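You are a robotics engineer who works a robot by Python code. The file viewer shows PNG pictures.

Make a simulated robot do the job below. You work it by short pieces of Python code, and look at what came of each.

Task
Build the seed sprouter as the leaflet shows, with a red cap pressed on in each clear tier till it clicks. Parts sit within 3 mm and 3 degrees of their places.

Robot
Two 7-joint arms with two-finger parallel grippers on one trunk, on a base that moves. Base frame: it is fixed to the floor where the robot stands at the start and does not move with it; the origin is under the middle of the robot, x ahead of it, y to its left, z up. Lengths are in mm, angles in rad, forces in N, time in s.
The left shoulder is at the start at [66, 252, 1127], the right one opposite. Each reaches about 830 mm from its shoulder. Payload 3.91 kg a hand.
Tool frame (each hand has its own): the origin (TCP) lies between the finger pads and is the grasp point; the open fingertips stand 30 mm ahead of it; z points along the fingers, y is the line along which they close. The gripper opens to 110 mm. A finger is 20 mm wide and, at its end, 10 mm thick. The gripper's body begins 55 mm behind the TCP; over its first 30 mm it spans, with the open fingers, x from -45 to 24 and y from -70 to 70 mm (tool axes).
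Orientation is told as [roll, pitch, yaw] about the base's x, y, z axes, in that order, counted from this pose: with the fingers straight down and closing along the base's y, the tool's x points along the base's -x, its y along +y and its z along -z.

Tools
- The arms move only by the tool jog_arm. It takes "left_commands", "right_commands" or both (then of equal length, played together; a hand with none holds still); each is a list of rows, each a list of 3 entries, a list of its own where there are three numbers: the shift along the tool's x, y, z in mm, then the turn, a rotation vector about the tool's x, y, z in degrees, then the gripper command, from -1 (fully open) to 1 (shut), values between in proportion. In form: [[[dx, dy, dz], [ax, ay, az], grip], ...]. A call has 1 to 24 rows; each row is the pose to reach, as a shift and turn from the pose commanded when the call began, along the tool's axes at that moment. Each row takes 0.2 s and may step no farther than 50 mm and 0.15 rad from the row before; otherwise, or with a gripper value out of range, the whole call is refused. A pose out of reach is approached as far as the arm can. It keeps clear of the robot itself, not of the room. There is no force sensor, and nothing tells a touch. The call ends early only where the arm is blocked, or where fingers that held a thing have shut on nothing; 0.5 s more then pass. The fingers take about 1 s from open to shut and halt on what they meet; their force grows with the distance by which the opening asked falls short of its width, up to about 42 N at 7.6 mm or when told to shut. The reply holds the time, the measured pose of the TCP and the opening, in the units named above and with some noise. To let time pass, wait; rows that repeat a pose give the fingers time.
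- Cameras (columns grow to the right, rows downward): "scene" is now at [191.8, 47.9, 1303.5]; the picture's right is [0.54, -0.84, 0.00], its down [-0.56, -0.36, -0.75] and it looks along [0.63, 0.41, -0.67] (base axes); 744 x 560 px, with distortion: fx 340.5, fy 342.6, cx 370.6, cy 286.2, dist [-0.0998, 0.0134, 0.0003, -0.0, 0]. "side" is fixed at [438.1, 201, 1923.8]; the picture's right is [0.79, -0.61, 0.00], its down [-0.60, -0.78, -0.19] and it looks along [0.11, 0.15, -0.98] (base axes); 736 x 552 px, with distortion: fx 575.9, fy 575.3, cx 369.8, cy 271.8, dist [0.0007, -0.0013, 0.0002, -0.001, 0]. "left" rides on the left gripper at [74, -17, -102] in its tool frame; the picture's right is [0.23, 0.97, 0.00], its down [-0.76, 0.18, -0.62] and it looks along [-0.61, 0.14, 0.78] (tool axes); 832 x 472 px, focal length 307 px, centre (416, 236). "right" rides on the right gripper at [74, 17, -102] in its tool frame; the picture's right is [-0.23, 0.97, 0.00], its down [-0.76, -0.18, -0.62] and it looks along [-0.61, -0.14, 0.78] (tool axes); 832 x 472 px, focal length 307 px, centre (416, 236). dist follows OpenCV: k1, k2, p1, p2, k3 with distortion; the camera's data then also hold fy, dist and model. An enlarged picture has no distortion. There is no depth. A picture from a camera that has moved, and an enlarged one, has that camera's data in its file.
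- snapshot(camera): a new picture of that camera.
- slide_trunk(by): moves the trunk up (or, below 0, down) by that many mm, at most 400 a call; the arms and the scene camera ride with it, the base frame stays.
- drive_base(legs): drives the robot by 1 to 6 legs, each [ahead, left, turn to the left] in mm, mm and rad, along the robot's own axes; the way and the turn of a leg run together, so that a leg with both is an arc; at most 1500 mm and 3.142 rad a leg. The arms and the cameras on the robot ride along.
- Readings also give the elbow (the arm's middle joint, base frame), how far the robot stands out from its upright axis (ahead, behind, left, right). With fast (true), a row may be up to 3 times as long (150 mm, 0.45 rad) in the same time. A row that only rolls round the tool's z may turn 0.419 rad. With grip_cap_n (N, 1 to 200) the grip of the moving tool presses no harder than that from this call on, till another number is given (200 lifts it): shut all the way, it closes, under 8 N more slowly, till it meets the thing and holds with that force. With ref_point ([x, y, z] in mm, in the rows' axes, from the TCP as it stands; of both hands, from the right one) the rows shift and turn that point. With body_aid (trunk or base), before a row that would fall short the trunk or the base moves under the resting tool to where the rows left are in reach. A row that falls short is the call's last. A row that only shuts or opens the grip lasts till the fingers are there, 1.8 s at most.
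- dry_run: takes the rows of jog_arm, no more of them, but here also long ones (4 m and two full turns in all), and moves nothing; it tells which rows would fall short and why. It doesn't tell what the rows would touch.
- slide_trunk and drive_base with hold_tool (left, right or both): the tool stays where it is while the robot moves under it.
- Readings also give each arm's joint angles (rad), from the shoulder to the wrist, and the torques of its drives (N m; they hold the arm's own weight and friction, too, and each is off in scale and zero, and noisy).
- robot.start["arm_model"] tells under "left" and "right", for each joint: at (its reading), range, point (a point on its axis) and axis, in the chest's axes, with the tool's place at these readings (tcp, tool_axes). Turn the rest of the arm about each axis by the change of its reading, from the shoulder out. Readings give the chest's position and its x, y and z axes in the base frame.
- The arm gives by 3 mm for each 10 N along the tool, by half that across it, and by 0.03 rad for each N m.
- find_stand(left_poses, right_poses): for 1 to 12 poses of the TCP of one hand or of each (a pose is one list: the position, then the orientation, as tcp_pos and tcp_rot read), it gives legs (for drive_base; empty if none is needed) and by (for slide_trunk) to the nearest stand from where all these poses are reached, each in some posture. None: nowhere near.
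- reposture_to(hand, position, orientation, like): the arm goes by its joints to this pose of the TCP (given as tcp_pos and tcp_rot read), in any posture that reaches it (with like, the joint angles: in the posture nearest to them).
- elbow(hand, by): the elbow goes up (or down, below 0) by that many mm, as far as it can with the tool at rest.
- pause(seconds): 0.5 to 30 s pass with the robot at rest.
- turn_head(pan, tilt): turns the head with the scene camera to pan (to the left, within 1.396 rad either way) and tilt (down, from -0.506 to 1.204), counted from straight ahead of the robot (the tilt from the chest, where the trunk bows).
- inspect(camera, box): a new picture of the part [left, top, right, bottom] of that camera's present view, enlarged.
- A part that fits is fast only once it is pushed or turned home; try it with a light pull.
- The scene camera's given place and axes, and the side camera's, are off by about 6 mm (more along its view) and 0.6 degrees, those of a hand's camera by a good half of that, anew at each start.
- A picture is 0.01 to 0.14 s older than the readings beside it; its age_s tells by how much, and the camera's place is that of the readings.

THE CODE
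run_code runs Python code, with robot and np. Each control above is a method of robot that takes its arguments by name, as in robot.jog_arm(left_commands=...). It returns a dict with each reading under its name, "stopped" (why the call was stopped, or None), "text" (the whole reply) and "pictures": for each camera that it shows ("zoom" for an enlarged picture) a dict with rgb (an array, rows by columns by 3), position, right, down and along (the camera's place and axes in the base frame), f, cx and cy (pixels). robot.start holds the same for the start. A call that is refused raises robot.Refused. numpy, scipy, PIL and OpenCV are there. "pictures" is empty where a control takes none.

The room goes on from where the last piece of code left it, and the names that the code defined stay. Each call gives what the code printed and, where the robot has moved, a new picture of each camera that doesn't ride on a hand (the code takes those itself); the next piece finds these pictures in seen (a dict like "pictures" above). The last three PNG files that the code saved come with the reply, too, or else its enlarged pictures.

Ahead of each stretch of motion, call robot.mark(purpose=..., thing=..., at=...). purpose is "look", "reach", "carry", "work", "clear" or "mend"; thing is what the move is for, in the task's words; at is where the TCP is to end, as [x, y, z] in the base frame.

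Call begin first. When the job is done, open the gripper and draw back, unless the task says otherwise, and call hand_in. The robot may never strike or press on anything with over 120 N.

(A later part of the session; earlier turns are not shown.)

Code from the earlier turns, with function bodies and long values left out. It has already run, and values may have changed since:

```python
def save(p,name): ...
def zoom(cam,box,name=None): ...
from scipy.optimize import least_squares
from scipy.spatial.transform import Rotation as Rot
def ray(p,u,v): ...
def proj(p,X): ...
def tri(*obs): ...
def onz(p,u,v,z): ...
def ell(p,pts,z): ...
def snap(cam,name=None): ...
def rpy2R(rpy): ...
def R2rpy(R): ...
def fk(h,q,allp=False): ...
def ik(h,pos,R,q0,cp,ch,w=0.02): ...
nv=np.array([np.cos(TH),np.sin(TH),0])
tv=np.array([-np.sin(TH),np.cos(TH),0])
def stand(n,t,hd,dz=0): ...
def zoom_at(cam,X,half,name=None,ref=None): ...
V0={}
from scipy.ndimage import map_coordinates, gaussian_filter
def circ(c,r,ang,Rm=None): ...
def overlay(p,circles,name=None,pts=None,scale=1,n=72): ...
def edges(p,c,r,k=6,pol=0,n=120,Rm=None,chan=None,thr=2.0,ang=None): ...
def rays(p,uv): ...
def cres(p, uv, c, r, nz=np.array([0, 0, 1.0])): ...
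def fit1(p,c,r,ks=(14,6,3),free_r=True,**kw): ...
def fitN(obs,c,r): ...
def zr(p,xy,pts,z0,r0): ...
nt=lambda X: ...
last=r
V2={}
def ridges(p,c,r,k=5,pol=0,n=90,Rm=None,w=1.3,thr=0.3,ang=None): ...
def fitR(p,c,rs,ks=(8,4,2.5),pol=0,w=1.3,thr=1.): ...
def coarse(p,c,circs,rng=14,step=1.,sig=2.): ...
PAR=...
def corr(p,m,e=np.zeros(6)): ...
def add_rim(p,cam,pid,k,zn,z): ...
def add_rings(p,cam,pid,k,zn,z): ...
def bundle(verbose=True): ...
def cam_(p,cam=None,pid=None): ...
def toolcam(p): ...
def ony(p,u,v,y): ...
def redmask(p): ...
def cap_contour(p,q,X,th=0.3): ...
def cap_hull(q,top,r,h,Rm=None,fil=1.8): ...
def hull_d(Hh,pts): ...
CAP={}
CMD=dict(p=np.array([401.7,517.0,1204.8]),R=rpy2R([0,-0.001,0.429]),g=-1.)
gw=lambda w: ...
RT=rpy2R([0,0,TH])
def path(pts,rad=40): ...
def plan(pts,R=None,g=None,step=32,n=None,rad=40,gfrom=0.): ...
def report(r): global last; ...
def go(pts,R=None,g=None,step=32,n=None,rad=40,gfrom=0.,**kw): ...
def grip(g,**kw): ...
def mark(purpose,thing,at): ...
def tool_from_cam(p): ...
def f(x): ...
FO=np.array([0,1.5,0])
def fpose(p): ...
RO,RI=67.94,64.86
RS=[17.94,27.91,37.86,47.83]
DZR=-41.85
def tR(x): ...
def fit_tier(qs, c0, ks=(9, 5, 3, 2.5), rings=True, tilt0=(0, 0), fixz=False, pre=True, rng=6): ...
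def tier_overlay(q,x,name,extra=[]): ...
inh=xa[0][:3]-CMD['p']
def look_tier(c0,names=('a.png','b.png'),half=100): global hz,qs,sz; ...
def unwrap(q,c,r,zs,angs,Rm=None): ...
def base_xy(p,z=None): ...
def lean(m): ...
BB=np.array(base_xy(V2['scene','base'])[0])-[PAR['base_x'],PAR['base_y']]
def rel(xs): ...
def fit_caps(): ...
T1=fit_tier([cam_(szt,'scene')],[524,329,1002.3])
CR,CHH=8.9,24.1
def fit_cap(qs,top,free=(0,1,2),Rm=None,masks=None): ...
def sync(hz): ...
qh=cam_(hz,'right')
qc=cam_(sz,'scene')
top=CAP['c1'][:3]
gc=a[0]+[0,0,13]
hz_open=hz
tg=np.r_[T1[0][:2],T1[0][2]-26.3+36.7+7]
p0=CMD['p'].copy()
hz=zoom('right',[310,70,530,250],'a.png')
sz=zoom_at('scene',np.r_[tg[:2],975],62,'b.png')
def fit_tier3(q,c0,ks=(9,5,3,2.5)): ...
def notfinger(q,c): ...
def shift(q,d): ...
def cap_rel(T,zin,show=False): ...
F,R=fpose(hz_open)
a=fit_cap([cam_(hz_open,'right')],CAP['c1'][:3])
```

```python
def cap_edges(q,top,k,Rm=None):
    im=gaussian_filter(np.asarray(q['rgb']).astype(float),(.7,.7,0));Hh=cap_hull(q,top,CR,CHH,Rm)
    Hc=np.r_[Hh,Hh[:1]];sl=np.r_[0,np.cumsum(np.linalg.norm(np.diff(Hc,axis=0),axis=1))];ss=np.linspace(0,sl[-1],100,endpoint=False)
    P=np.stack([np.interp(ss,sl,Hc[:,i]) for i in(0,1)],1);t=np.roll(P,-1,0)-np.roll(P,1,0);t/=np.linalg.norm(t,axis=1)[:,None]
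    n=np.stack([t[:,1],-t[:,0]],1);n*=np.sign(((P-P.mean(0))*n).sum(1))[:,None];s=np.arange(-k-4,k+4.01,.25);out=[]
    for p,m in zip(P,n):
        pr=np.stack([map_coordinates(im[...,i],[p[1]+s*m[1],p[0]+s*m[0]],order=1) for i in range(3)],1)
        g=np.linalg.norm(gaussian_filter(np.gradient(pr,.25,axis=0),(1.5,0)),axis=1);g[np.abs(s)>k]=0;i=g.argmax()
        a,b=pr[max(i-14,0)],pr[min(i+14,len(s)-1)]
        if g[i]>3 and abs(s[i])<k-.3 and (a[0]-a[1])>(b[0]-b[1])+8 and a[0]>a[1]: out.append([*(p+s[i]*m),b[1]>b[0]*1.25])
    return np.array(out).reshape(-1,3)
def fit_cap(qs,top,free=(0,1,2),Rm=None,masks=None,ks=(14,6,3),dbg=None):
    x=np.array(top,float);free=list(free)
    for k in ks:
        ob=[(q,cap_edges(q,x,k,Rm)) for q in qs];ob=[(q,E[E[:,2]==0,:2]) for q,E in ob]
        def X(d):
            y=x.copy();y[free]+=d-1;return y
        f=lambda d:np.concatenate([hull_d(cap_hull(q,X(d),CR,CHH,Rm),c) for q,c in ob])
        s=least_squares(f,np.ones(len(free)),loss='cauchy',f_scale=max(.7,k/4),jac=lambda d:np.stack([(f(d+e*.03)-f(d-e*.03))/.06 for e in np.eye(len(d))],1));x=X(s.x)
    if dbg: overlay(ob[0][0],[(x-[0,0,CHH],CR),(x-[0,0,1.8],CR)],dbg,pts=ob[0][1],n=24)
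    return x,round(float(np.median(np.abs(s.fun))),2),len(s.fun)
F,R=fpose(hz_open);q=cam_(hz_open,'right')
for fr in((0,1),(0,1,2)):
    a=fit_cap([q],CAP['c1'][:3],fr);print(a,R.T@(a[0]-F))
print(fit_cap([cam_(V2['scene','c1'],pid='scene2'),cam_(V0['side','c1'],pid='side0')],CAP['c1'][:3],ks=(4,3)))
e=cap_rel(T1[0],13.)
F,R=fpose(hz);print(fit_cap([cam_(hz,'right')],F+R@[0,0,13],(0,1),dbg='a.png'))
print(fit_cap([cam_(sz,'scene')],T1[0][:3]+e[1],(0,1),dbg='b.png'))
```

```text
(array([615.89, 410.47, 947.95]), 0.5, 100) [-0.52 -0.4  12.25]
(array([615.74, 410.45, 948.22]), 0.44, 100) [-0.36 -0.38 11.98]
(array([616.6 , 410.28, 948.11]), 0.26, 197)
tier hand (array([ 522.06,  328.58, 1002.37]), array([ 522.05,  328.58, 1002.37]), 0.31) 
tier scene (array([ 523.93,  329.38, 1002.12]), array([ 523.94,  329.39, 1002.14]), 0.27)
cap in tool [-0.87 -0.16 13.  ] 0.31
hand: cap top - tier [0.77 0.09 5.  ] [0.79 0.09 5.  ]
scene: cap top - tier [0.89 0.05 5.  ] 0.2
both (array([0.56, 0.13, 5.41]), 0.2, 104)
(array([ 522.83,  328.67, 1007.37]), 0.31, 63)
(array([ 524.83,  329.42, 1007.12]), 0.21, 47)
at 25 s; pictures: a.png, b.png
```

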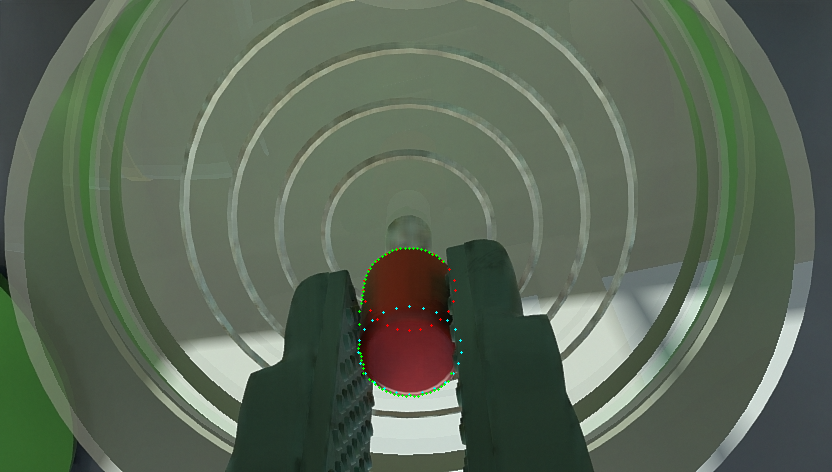

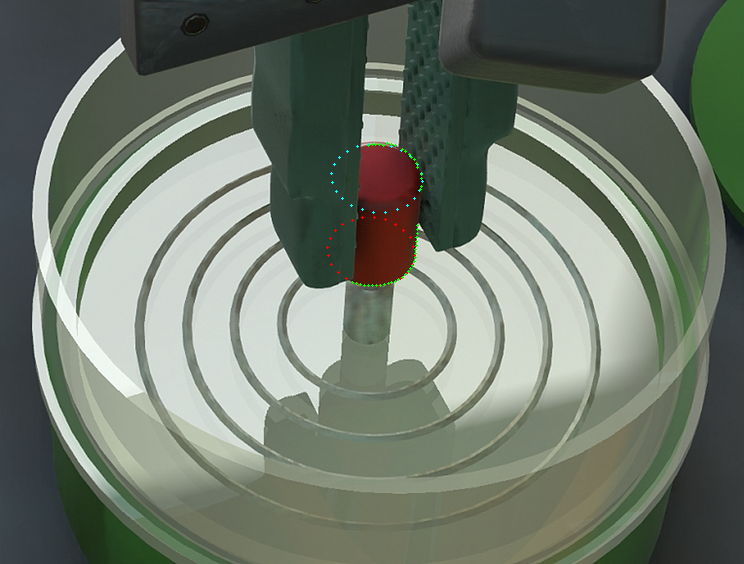

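```python
def look_cap(T,zin):
    global hz,sz
    hz=zoom('right',[290,60,550,260],'a.png');print('F',fpose(hz)[0],fpose(hz)[0]-CMD['p'],R2rpy(fpose(hz)[1])*1000)
    sz=zoom_at('scene',np.r_[T[:2],T[2]-27],72,'b.png')
    return cap_rel(T,zin)
hov=CMD['p'].copy()
tg=hov+[-.35,-.1,-14]
mark('carry','red cap',tg)
go([tg],n=4)
e=look_cap(T1[0],12.3)
```

```text
t 26.5 stopped None | cmd [ 523.75  329.23 1005.51] meas [521.7, 328.5, 1006.8] [-0.004, 0.005, 0.228] w 16.6
   q [2.267, 0.939, -1.595, 2.217, 1.77, -1.62, 1.484] tau [10.23, -3.03, 9.18, -0.66, 0.01, -0.11, -0.16] chest [113.4, 380.5, 1138.6]
F [ 522.45  328.68 1006.62] [-1.3  -0.56  1.1 ] [ -4.71   3.49 227.96]
tier hand (array([ 523.29,  328.78, 1002.13]), array([ 523.28,  328.78, 1002.13]), 0.28) 
tier scene (array([ 523.28,  328.84, 1002.43]), array([ 523.29,  328.85, 1002.42]), 0.26)
cap in tool [-0.49 -0.02 12.3 ] 0.24
hand: cap top - tier [-0.39 -0.08 -7.81] [-0.38 -0.08 -7.81]
scene: cap top - tier [-0.46  0.   -7.81] 0.21
both (array([-0.1 , -0.11, -8.28]), 0.17, 92)
at 27 s; pictures: scene, side, a.png, b.png
```

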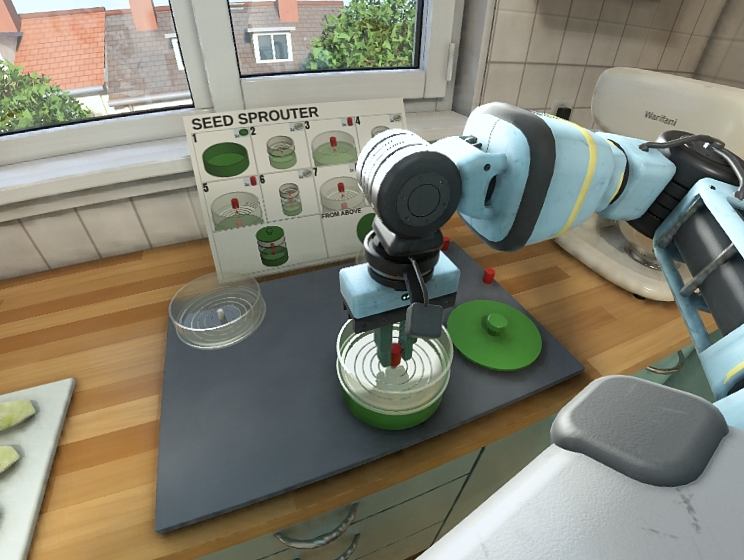

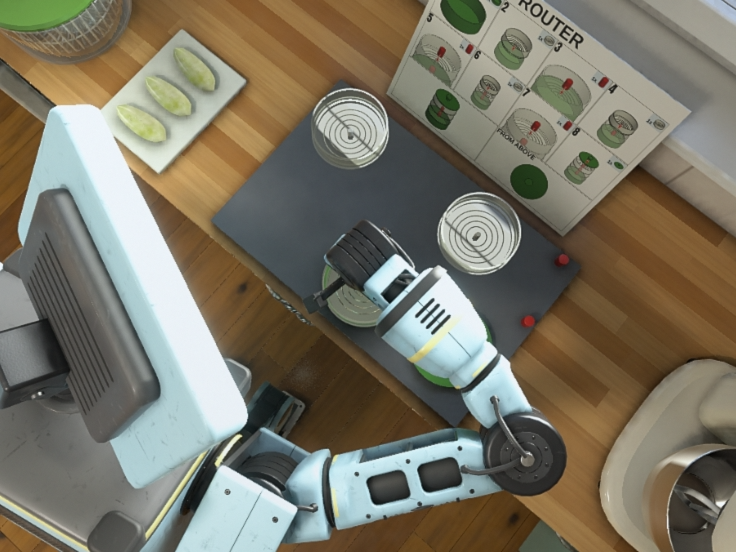

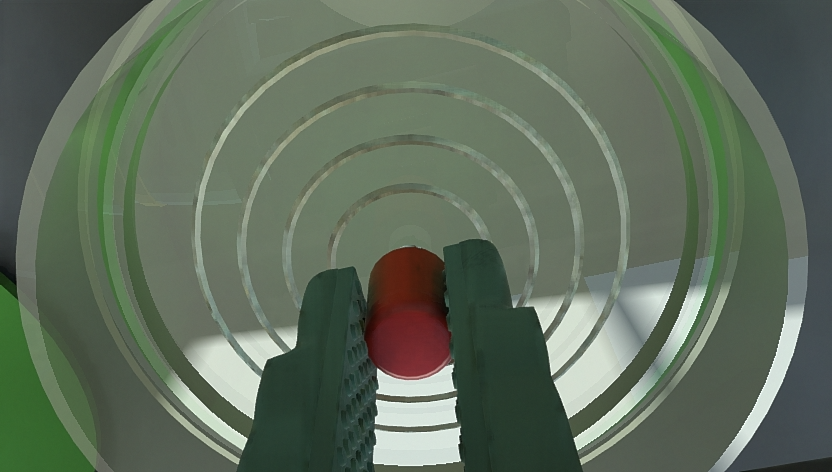

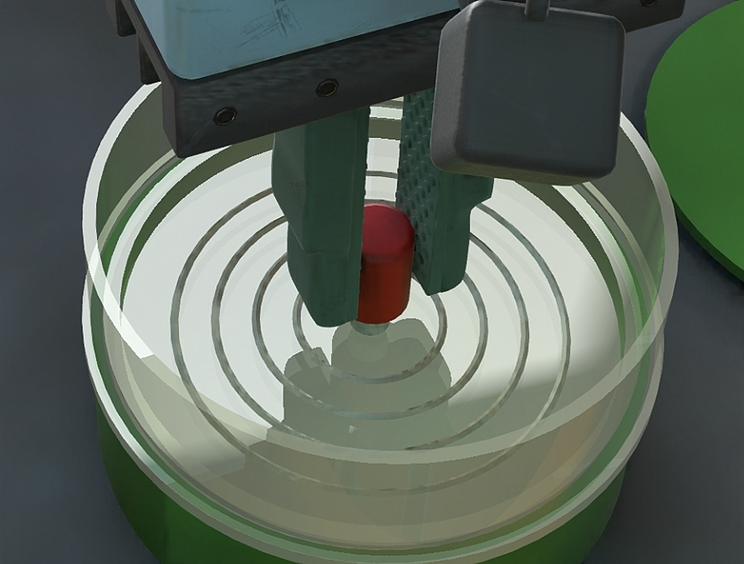

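```python
eng=CMD['p'].copy()
tg=eng+[.5,.4,-17.5]
mark('work','red cap',tg)
go([tg],n=5)
e=look_cap(T1[0],12.6)
```

```text
t 27.8 stopped None | cmd [524.25 329.63 988.01] meas [523.2, 327.2, 996.4] [-0.004, 0.001, 0.229] w 16.6
   q [2.243, 0.942, -1.604, 2.222, 1.738, -1.606, 1.485] tau [4.91, -4.11, 2.86, 0.16, -0.15, 0.45, -0.13] chest [113.0, 380.6, 1139.6]
F [522.55 328.19 996.19] [-1.7  -1.44  8.17] [ -4.77  -1.54 226.76]
tier hand (array([ 523.33,  328.25, 1001.55]), array([ 523.33,  328.25, 1001.55]), 0.27) 
tier scene (array([ 523.39,  328.45, 1002.13]), array([ 523.4 ,  328.47, 1002.13]), 0.26)
cap in tool [-0.73 -0.07 12.6 ] 0.24
hand: cap top - tier [ -0.02  -0.02 -17.96] [ -0.01  -0.02 -17.96]
scene: cap top - tier [  0.06  -0.04 -17.96] 0.14
both (array([  0.08,  -0.04, -18.09]), 0.17, 94)
at 28 s; pictures: scene, side, a.png, b.png
```

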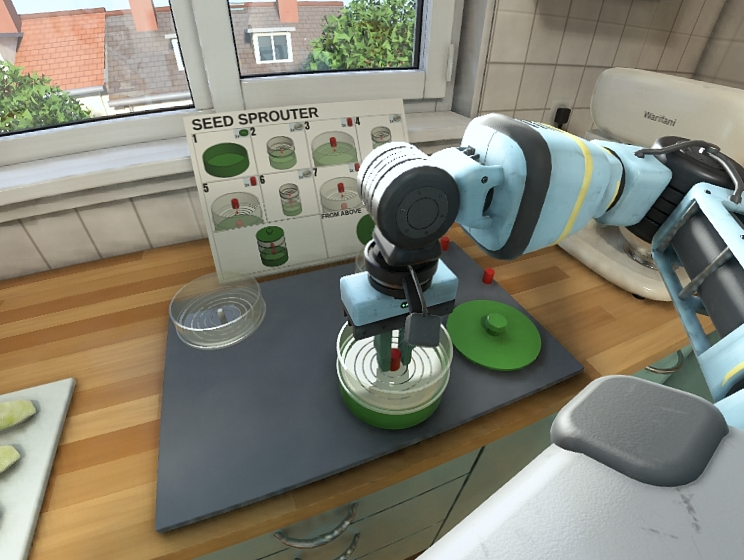

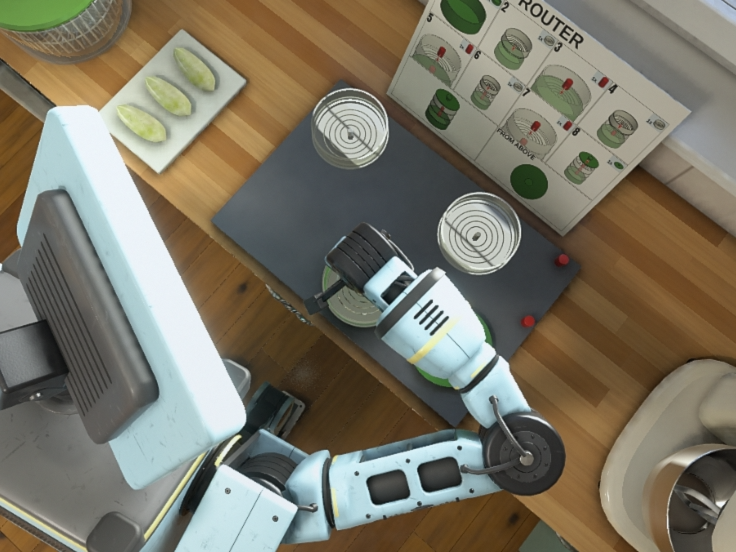

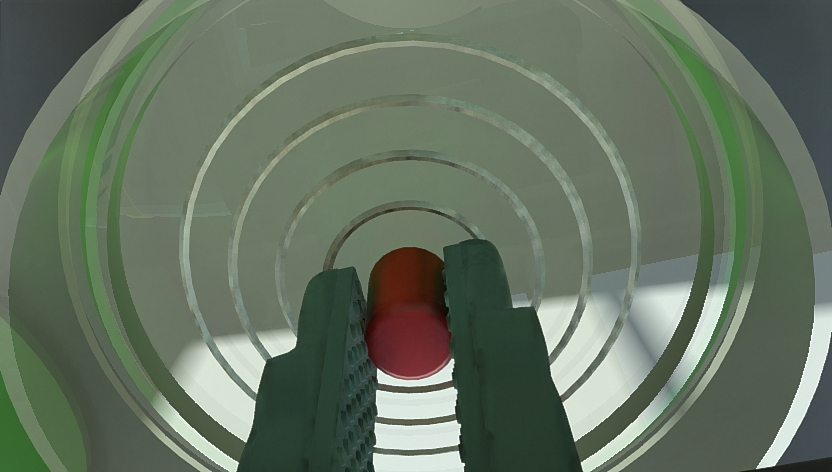

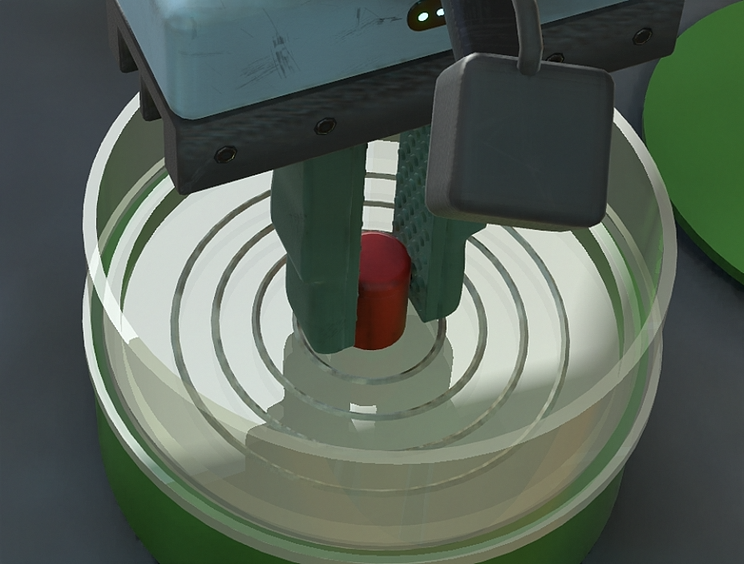

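```python
tg=np.r_[CMD['p'][:2],997.3]
mark('work','red cap',tg)
go([tg],n=3)
e=look_cap(T1[0][:3]+[0,0,1.5],12.6)
```

```text
t 28.9 stopped None | cmd [524.25 329.63 997.3 ] meas [521.2, 327.6, 998.2] [-0.005, 0.007, 0.23] w 16.6
   q [2.243, 0.939, -1.599, 2.222, 1.745, -1.609, 1.487] tau [10.78, -1.67, 10.38, -0.6, 0.14, -0.09, -0.16] chest [114.2, 379.7, 1139.7]
F [522.18 328.14 997.14] [-2.07 -1.49 -0.16] [ -6.08   3.48 227.98]
tier hand (array([ 522.85,  328.16, 1002.47]), array([ 522.84,  328.16, 1002.48]), 0.42) 
tier scene (array([ 523.46,  328.97, 1002.73]), array([ 523.44,  328.99, 1002.77]), 0.3)
cap in tool [-0.66 -0.11 12.6 ] 0.17
hand: cap top - tier [ -0.03  -0.06 -17.93] [ -0.02  -0.06 -17.94]
scene: cap top - tier [ -0.06  -0.09 -17.94] 0.21
both (array([ -0.03,  -0.07, -17.94]), 0.21, 97)
at 29 s; pictures: scene, side, a.png, b.png
```

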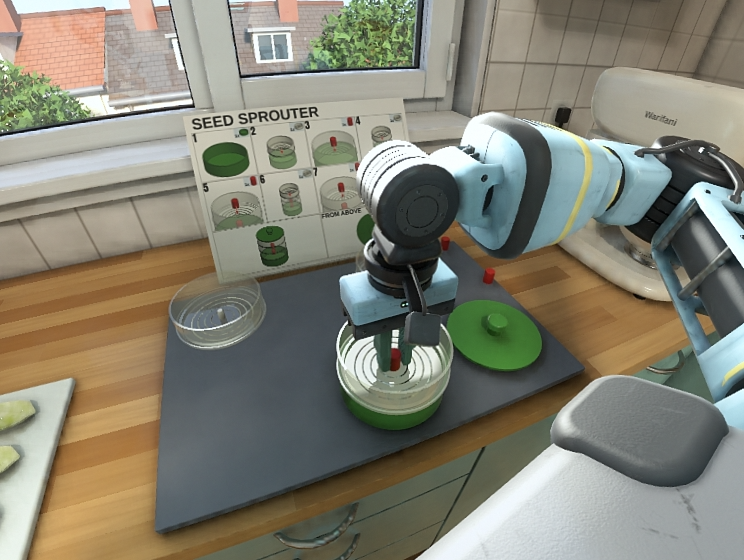

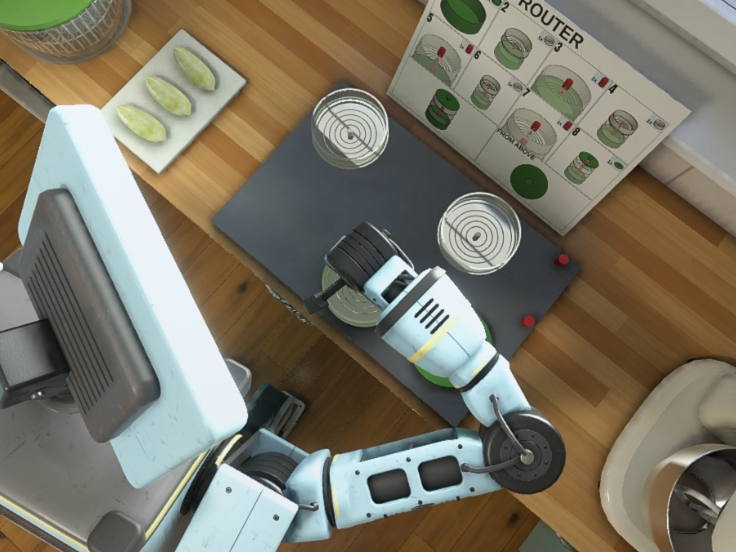

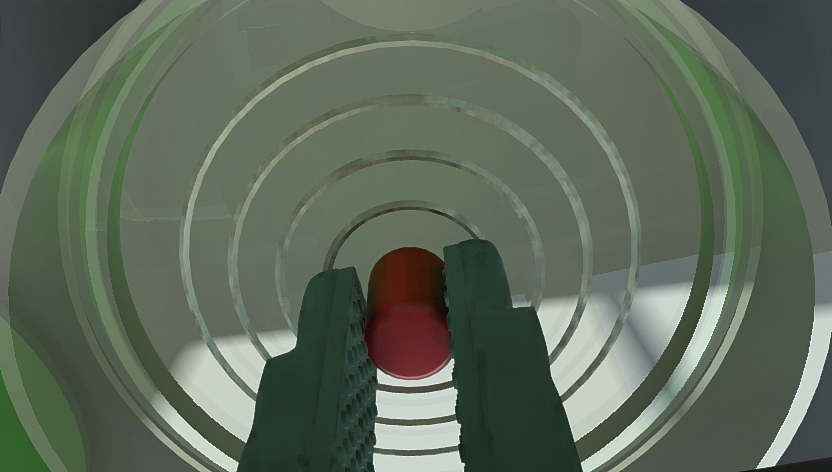

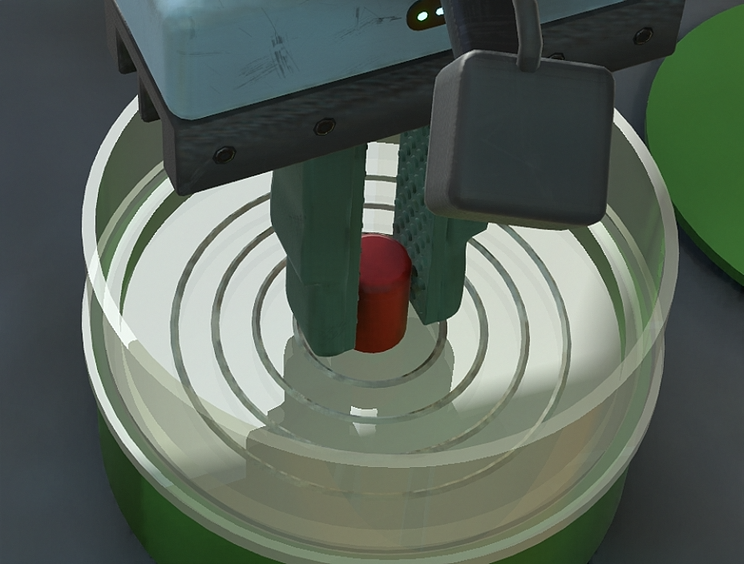

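```python
tg=CMD['p']+[.3,.2,2.2]
mark('work','red cap',tg)
go([tg],n=2)
e=look_cap(T1[0][:3]+[0,0,2],12.6)
```

```text
t 29.7 stopped None | cmd [524.55 329.83 999.5 ] meas [522.5, 327.4, 1001.7] [-0.005, 0.005, 0.228] w 16.6
   q [2.248, 0.941, -1.595, 2.218, 1.751, -1.614, 1.482] tau [10.62, -2.73, 10.44, -0.87, 0.2, -0.15, -0.13] chest [114.3, 379.7, 1139.8]
F [523.07 329.28 999.83] [-1.48 -0.56  0.33] [ -6.3    3.64 227.45]
tier hand (array([ 523.74,  329.29, 1005.17]), array([ 523.74,  329.28, 1005.19]), 0.45) 
tier scene (array([ 524.45,  328.66, 1005.31]), array([ 524.43,  328.68, 1005.35]), 0.27)
cap in tool [-0.66 -0.12 12.6 ] 0.2
hand: cap top - tier [ -0.03  -0.06 -17.94] [ -0.02  -0.06 -17.96]
scene: cap top - tier [  0.    -0.12 -17.96] 0.23
both (array([ -0.09,  -0.07, -17.85]), 0.23, 98)
at 30 s; pictures: scene, side, a.png, b.png
```

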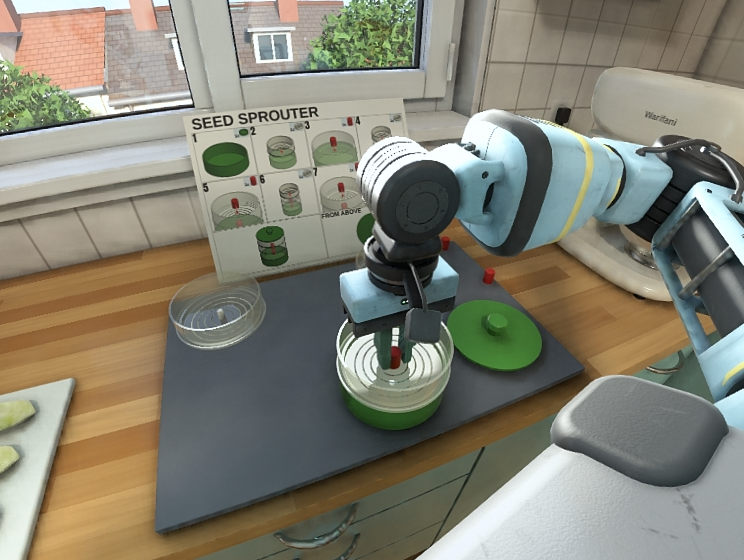

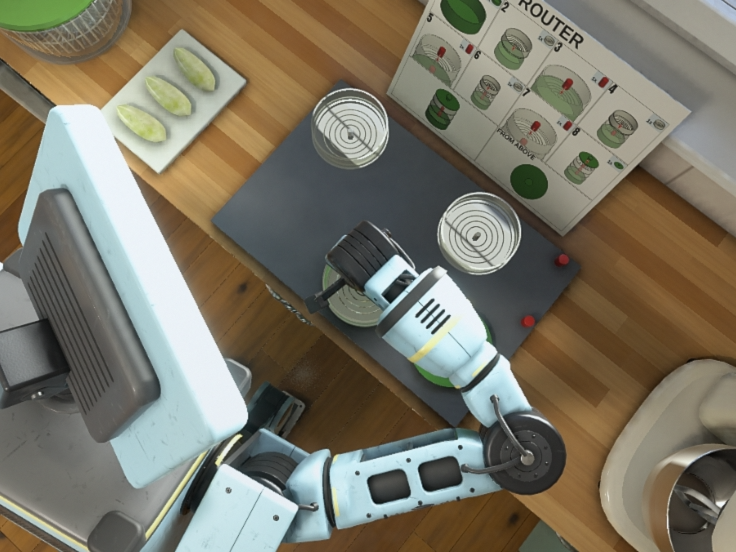

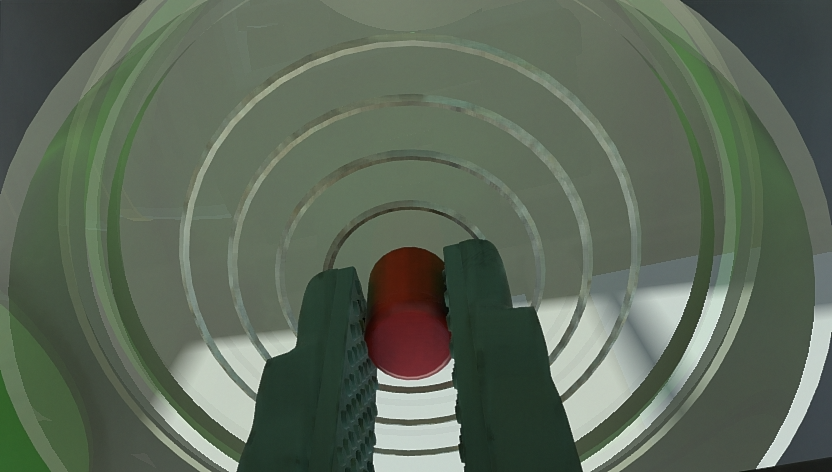

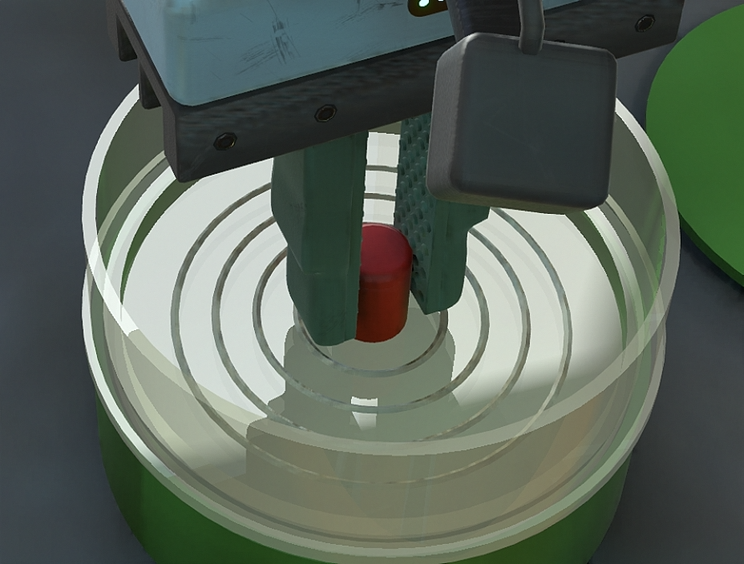

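```python
tg=CMD['p']+[0,0,-4.0]
mark('work','red cap',tg)
go([tg],n=2)
mark('clear','red cap',tg+[0,0,62])
grip(gw(36))
CMD['p']=CMD['p']+[-1.2,-.7,.7];CMD['R']=rpy2R([-.004,.003,.226])
gB=np.array([PAR['B_x'],PAR['B_y'],PAR['zt']+5.5])-66.4*tv
mark('reach','clear tier',gB)
p0=CMD['p'].copy()
go([np.r_[p0[:2],1064],np.r_[gB[:2],1056],gB+[0,0,40]],R=RT,rad=25,step=42)
szt=zoom_at('scene',[524,329,967],100,'c.png')
T1=fit_tier([cam_(szt,'scene')],[524,329,1002.3]);print(T1,np.array(base_xy(szt)[0])-BB)
hz=zoom('right',[330,0,790,260],'a.png');F,R=fpose(hz);print(F-CMD['p'],R2rpy(R)*1000)
cB=[PAR['B_x'],PAR['B_y'],PAR['zt']]
tb=fit_tier3(cam_(hz,'right'),cB);print(tb,RT.T@(tb[0]-F))
sz=zoom_at('scene',np.array(cB)-[0,0,15],70,'b.png');print(fit_tier3(cam_(sz,'scene'),cB))
```

```text
t 30.5 stopped None | cmd [524.55 329.83 995.5 ] meas [522.7, 327.1, 997.8] [-0.005, 0.001, 0.228] w 16.6
   q [2.241, 0.941, -1.599, 2.222, 1.74, -1.609, 1.485] tau [9.67, -3.49, 8.83, -0.31, 0.32, -0.05, -0.14] chest [114.2, 379.7, 1139.9]
t 31.0 stopped None | cmd [524.55 329.83 995.5 ] meas [522.5, 327.8, 995.4] [-0.005, 0.001, 0.228] w 35.6
   q [2.239, 0.941, -1.599, 2.222, 1.738, -1.607, 1.487] tau [10.37, -2.0, 9.74, -0.12, 0.18, -0.09, -0.11] chest [114.3, 379.8, 1139.8]
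t 33.6 stopped None | cmd [ 689.89  508.89 1015.54] meas [689.0, 505.4, 1014.5] [0.0, -0.001, 0.226] w 35.6
   q [2.197, 0.309, -1.607, 1.108, 1.693, -1.642, 1.007] tau [15.96, 0.03, 9.47, 0.06, 0.08, 0.0, -0.14] chest [113.3, 381.1, 1139.8]
(array([ 524.08,  328.88, 1002.27,   -0.84,    1.18]), 0.24, 459) [524.3  329.23]
[-0.18 -2.33 -0.35] [ -0.71  -1.03 225.2 ]
(array([674.41, 573.  , 970.51]), array([674.44, 573.01, 970.5 ]), 0.24) [ 0.1  68.17 44.68]
(array([675.05, 573.57, 970.01]), array([674.96, 573.49, 970.09]), 0.24)
at 34 s; pictures: scene, side, c.png, a.png, b.png
```

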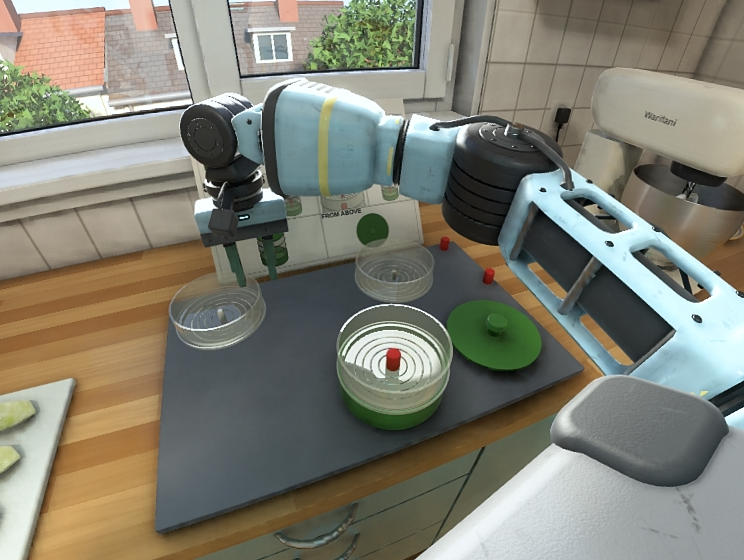

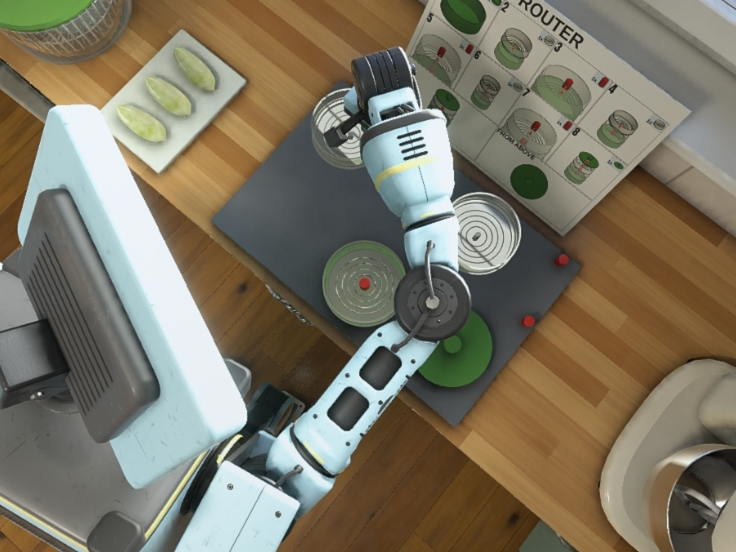

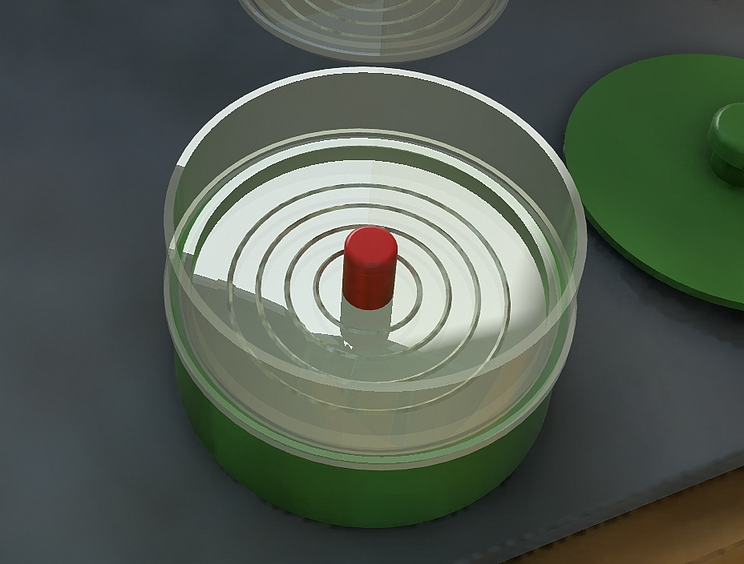

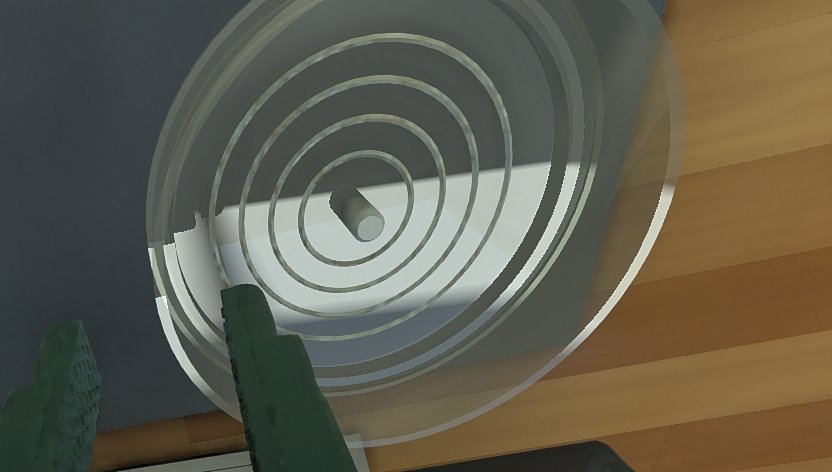

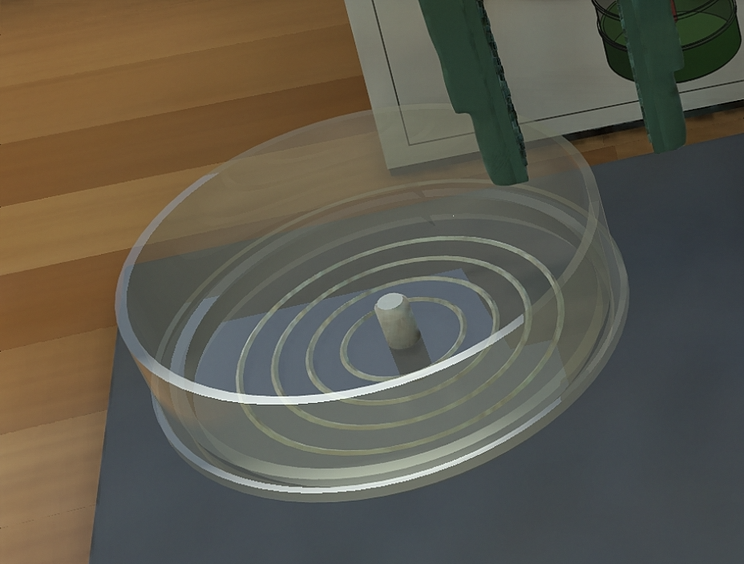

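```python
def pick_tier(tb,F,cw,Tlow,via=None):
    global inh
    d=RT.T@(tb-F)-[0,66.4,6];tg=CMD['p']+RT@d
    mark('reach','clear tier',tg)
    go([tg],n=3);r=grip(1)
    assert 1.5<r['right_grip_width']<5
    h=zoom('right',[340,0,832,290],'c.png');Fg,Rg=fpose(h);t=fit_tier3(cam_(h,'right'),cw)[0];print('in tool',RT.T@(t-Fg),t)
    CMD['p']=(Fg+np.array(r['right_tcp_pos'])+RT@FO)/2
    inh=t-Fg
    seat=np.r_[Tlow[:2],Tlow[2]+38]-inh
    mark('carry','clear tier',seat)
    p0=CMD['p'].copy();zt=seat[2]+38
    go([np.r_[p0[:2],zt],np.r_[seat[:2],zt],seat+[0,0,12]],R=lean(4),rad=24,step=36)
    return look_tier(CMD['p']+inh)
x=pick_tier(tb[0],F,cB,T1[0]);e=rel(x[1])
```

```text
t 34.7 stopped None | cmd [689.4  510.6  976.86] meas [688.5, 508.4, 976.3] [0.0, -0.001, 0.226] w 35.6
   q [2.14, 0.312, -1.644, 1.127, 1.67, -1.569, 1.016] tau [16.07, -0.27, 9.79, -0.02, 0.09, -0.09, -0.16] chest [113.2, 379.6, 1142.4]
t 35.4 stopped None | cmd [689.4  510.6  976.86] meas [688.6, 508.2, 976.5] [0.0, -0.001, 0.226] w 3.1
   q [2.14, 0.312, -1.644, 1.126, 1.672, -1.571, 1.016] tau [15.66, -1.48, 9.57, -0.08, 0.19, -0.06, -0.11] chest [113.0, 379.5, 1142.4]
in tool [ 0.1  66.01  6.68] [675.35 572.8  970.74]
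t 39.1 stopped None | cmd [ 538.91  264.55 1058.95] meas [538.6, 264.9, 1056.8] [0.002, 0.001, 0.226] w 2.9
   q [2.36, 1.127, -1.527, 2.211, 1.876, -1.747, 1.319] tau [8.49, -3.49, 9.75, -0.89, 0.06, 0.05, -0.2] chest [113.2, 381.0, 1140.6]
F [ 539.39  265.64 1057.98] [ 0.49  1.09 -0.97] [ -0.13  -1.   225.38]
both (array([ 524.28,  330.02, 1051.17,   -1.76,    1.45]), 0.36, 726) 
scene (array([ 523.58,  330.15, 1051.92,   -2.07,    4.86]), 0.23, 433) 
hand (array([ 524.49,  329.99, 1051.16,   -0.15,    2.41]), 0.49, 348)
base [524.17 329.26] foot - base [-0.79  0.81]
at 39 s; pictures: scene, side, c.png, a.png, b.png
```

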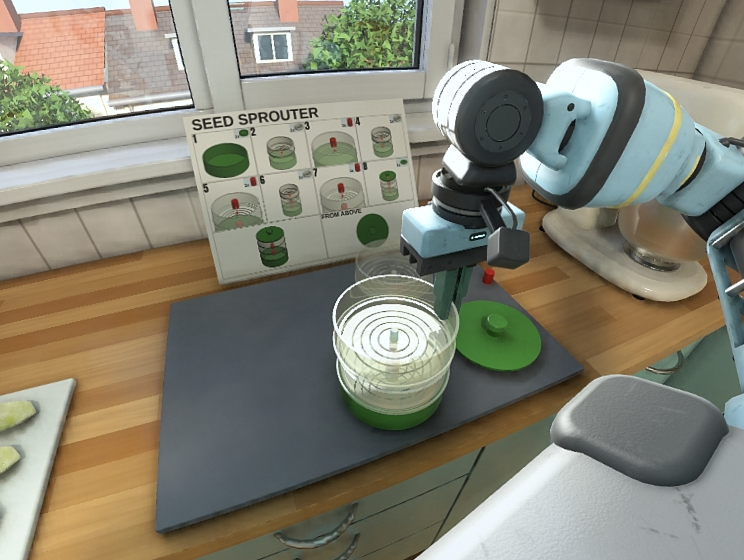

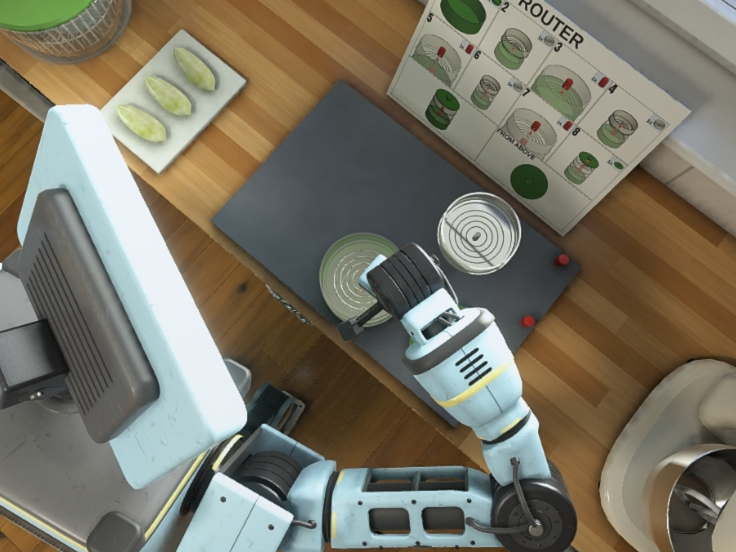

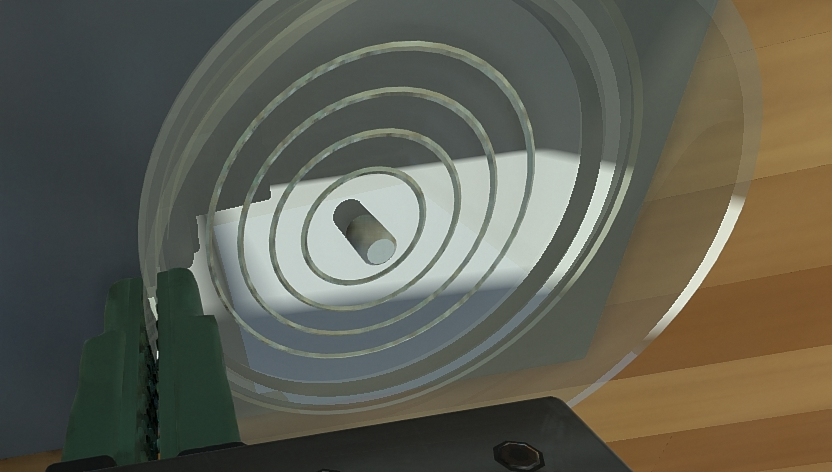

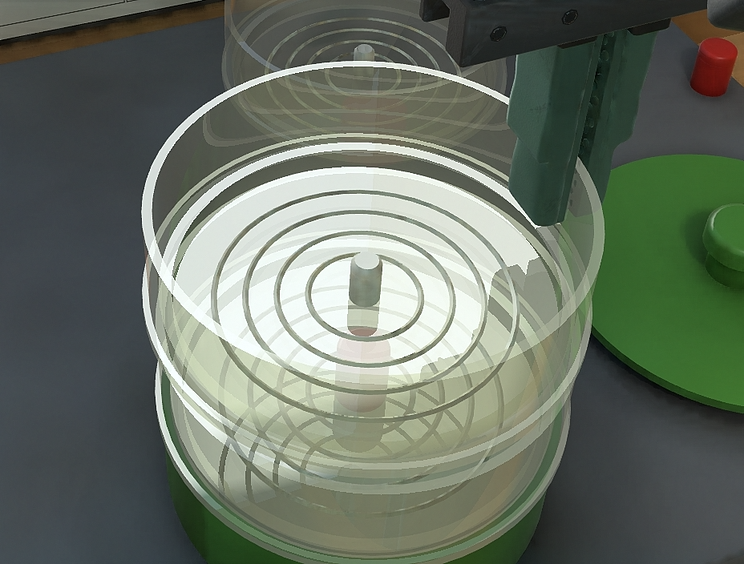

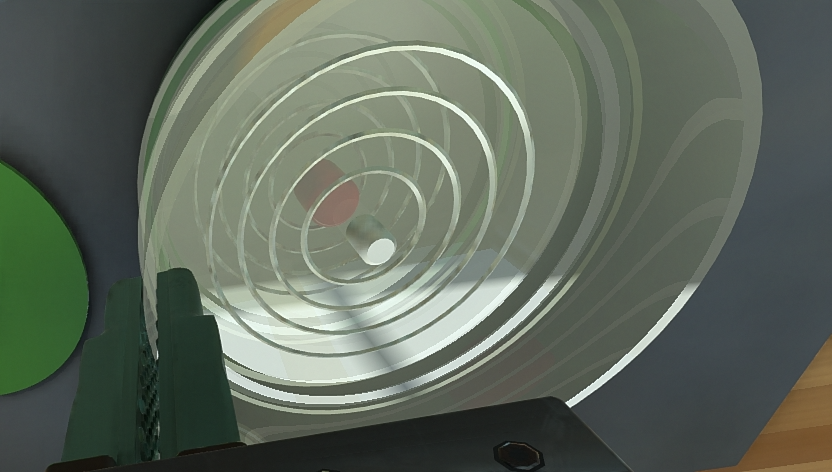

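```python
def base_now(): return np.array(base_xy(zoom_at('scene',[524,329,945],90))[0])-BB
T1b=T1[0][:2]-(np.array(base_xy(szt)[0])-BB)
def rel(xs,low):
    b=base_now();c=xs[:3]-42*tR(xs)[:,2];print('base',b,'foot - lower tier',c[:2]-b-low);return c[:2]-b-low
e=rel(x[1],T1b)
tg=CMD['p']+[-e[0]*.8,-e[1]-.1,-8.5]
mark('carry','clear tier',tg-[0,0,3.5])
go([tg],n=3)
x=look_tier([524,329,1043.3]);e=rel(x[1],T1b)
```

```text
base [524.28 329.19] foot - lower tier [-0.69  1.23]
t 40.0 stopped None | cmd [ 539.46  263.22 1050.45] meas [539.8, 264.8, 1049.8] [0.007, -0.002, 0.227] w 2.9
   q [2.342, 1.14, -1.532, 2.224, 1.855, -1.728, 1.314] tau [8.65, -3.79, 9.54, -1.42, 0.05, 0.05, -0.17] chest [113.1, 381.0, 1140.6]
F [ 538.98  264.95 1048.75] [-0.48  1.73 -1.69] [  7.66  -3.62 225.02]
both (array([ 524.64,  329.32, 1043.7 ,    1.52,    0.66]), 0.39, 657) 
scene (array([ 524.27,  329.46, 1044.25,    4.03,    2.61]), 0.24, 434) 
hand (array([ 524.08,  329.35, 1042.45,    8.16,    1.9 ]), 0.53, 348)
base [524.28 329.17] foot - lower tier [0.09 0.81]
at 40 s; pictures: scene, side, a.png, b.png
```

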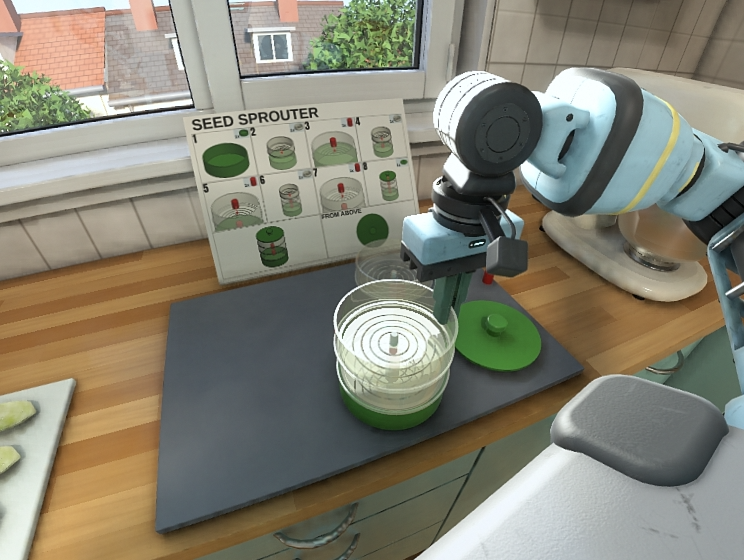

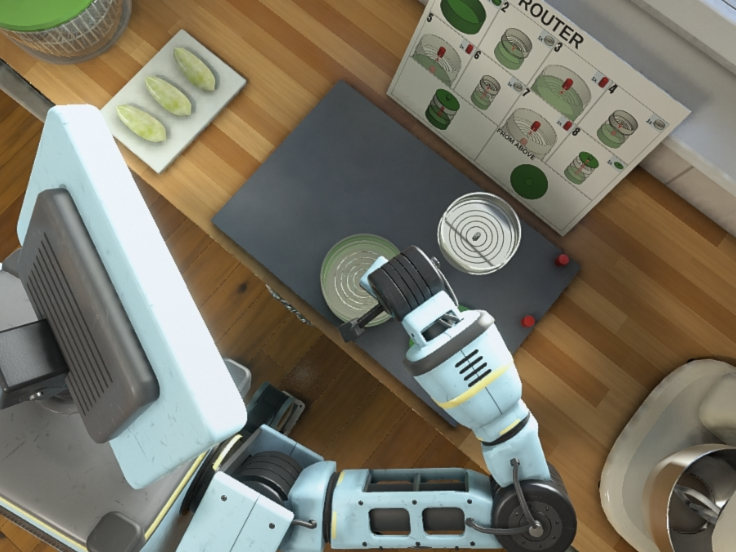

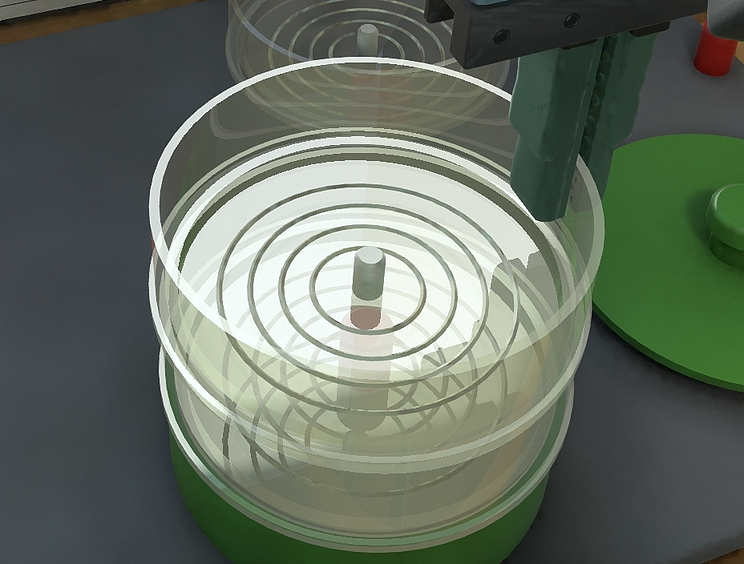

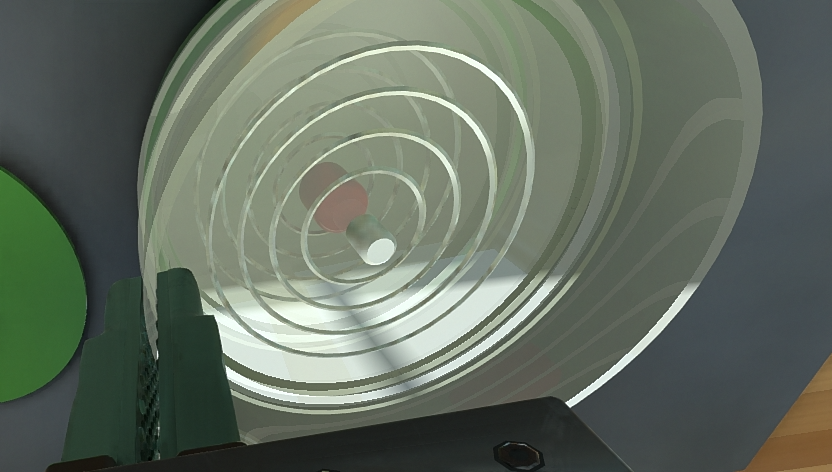

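```python
def steps(ds,R=None):
    R=CMD['R'] if R is None else R;rv=np.degrees(Rot.from_matrix(CMD['R'].T@R).as_rotvec())
    rows=[[[float(v) for v in CMD['R'].T@np.array(d,float)],[float(v) for v in rv*(i+1)/len(ds)],float(CMD['g'])] for i,d in enumerate(ds)]
    r=robot.jog_arm(right_commands=rows);CMD['p']=CMD['p']+np.array(ds[-1],float);CMD['R']=R;report(r);return r
mark('carry','clear tier',CMD['p']+[0,-.9,-3.8])
steps([[-.1,-1.0,0],[-.1,-1.1,-.6],[-.1,-1.0,-2.3],[-.1,-.9,-3.8]])
x=look_tier([524,329,1040.5]);e=rel(x[1],T1b)
```

```text
t 41.3 stopped None | cmd [ 539.36  262.32 1046.65] meas [538.0, 262.1, 1047.4] [0.005, -0.003, 0.225] w 2.9
   q [2.335, 1.147, -1.534, 2.231, 1.848, -1.726, 1.314] tau [9.02, -3.72, 9.5, -0.72, 0.21, -0.04, -0.15] chest [113.1, 381.0, 1140.6]
F [ 538.4   263.15 1046.17] [-0.96  0.83 -0.48] [  6.03  -3.53 225.92]
both (array([ 523.94,  327.43, 1040.48,    1.45,    1.74]), 0.34, 730) 
scene (array([ 523.73,  327.47, 1040.82,    3.61,    2.67]), 0.24, 434) 
hand (array([ 523.44,  327.53, 1039.79,    6.29,    1.07]), 0.57, 348)
base [524.21 329.15] foot - lower tier [-0.37 -1.17]
at 41 s; pictures: scene, side, a.png, b.png
```

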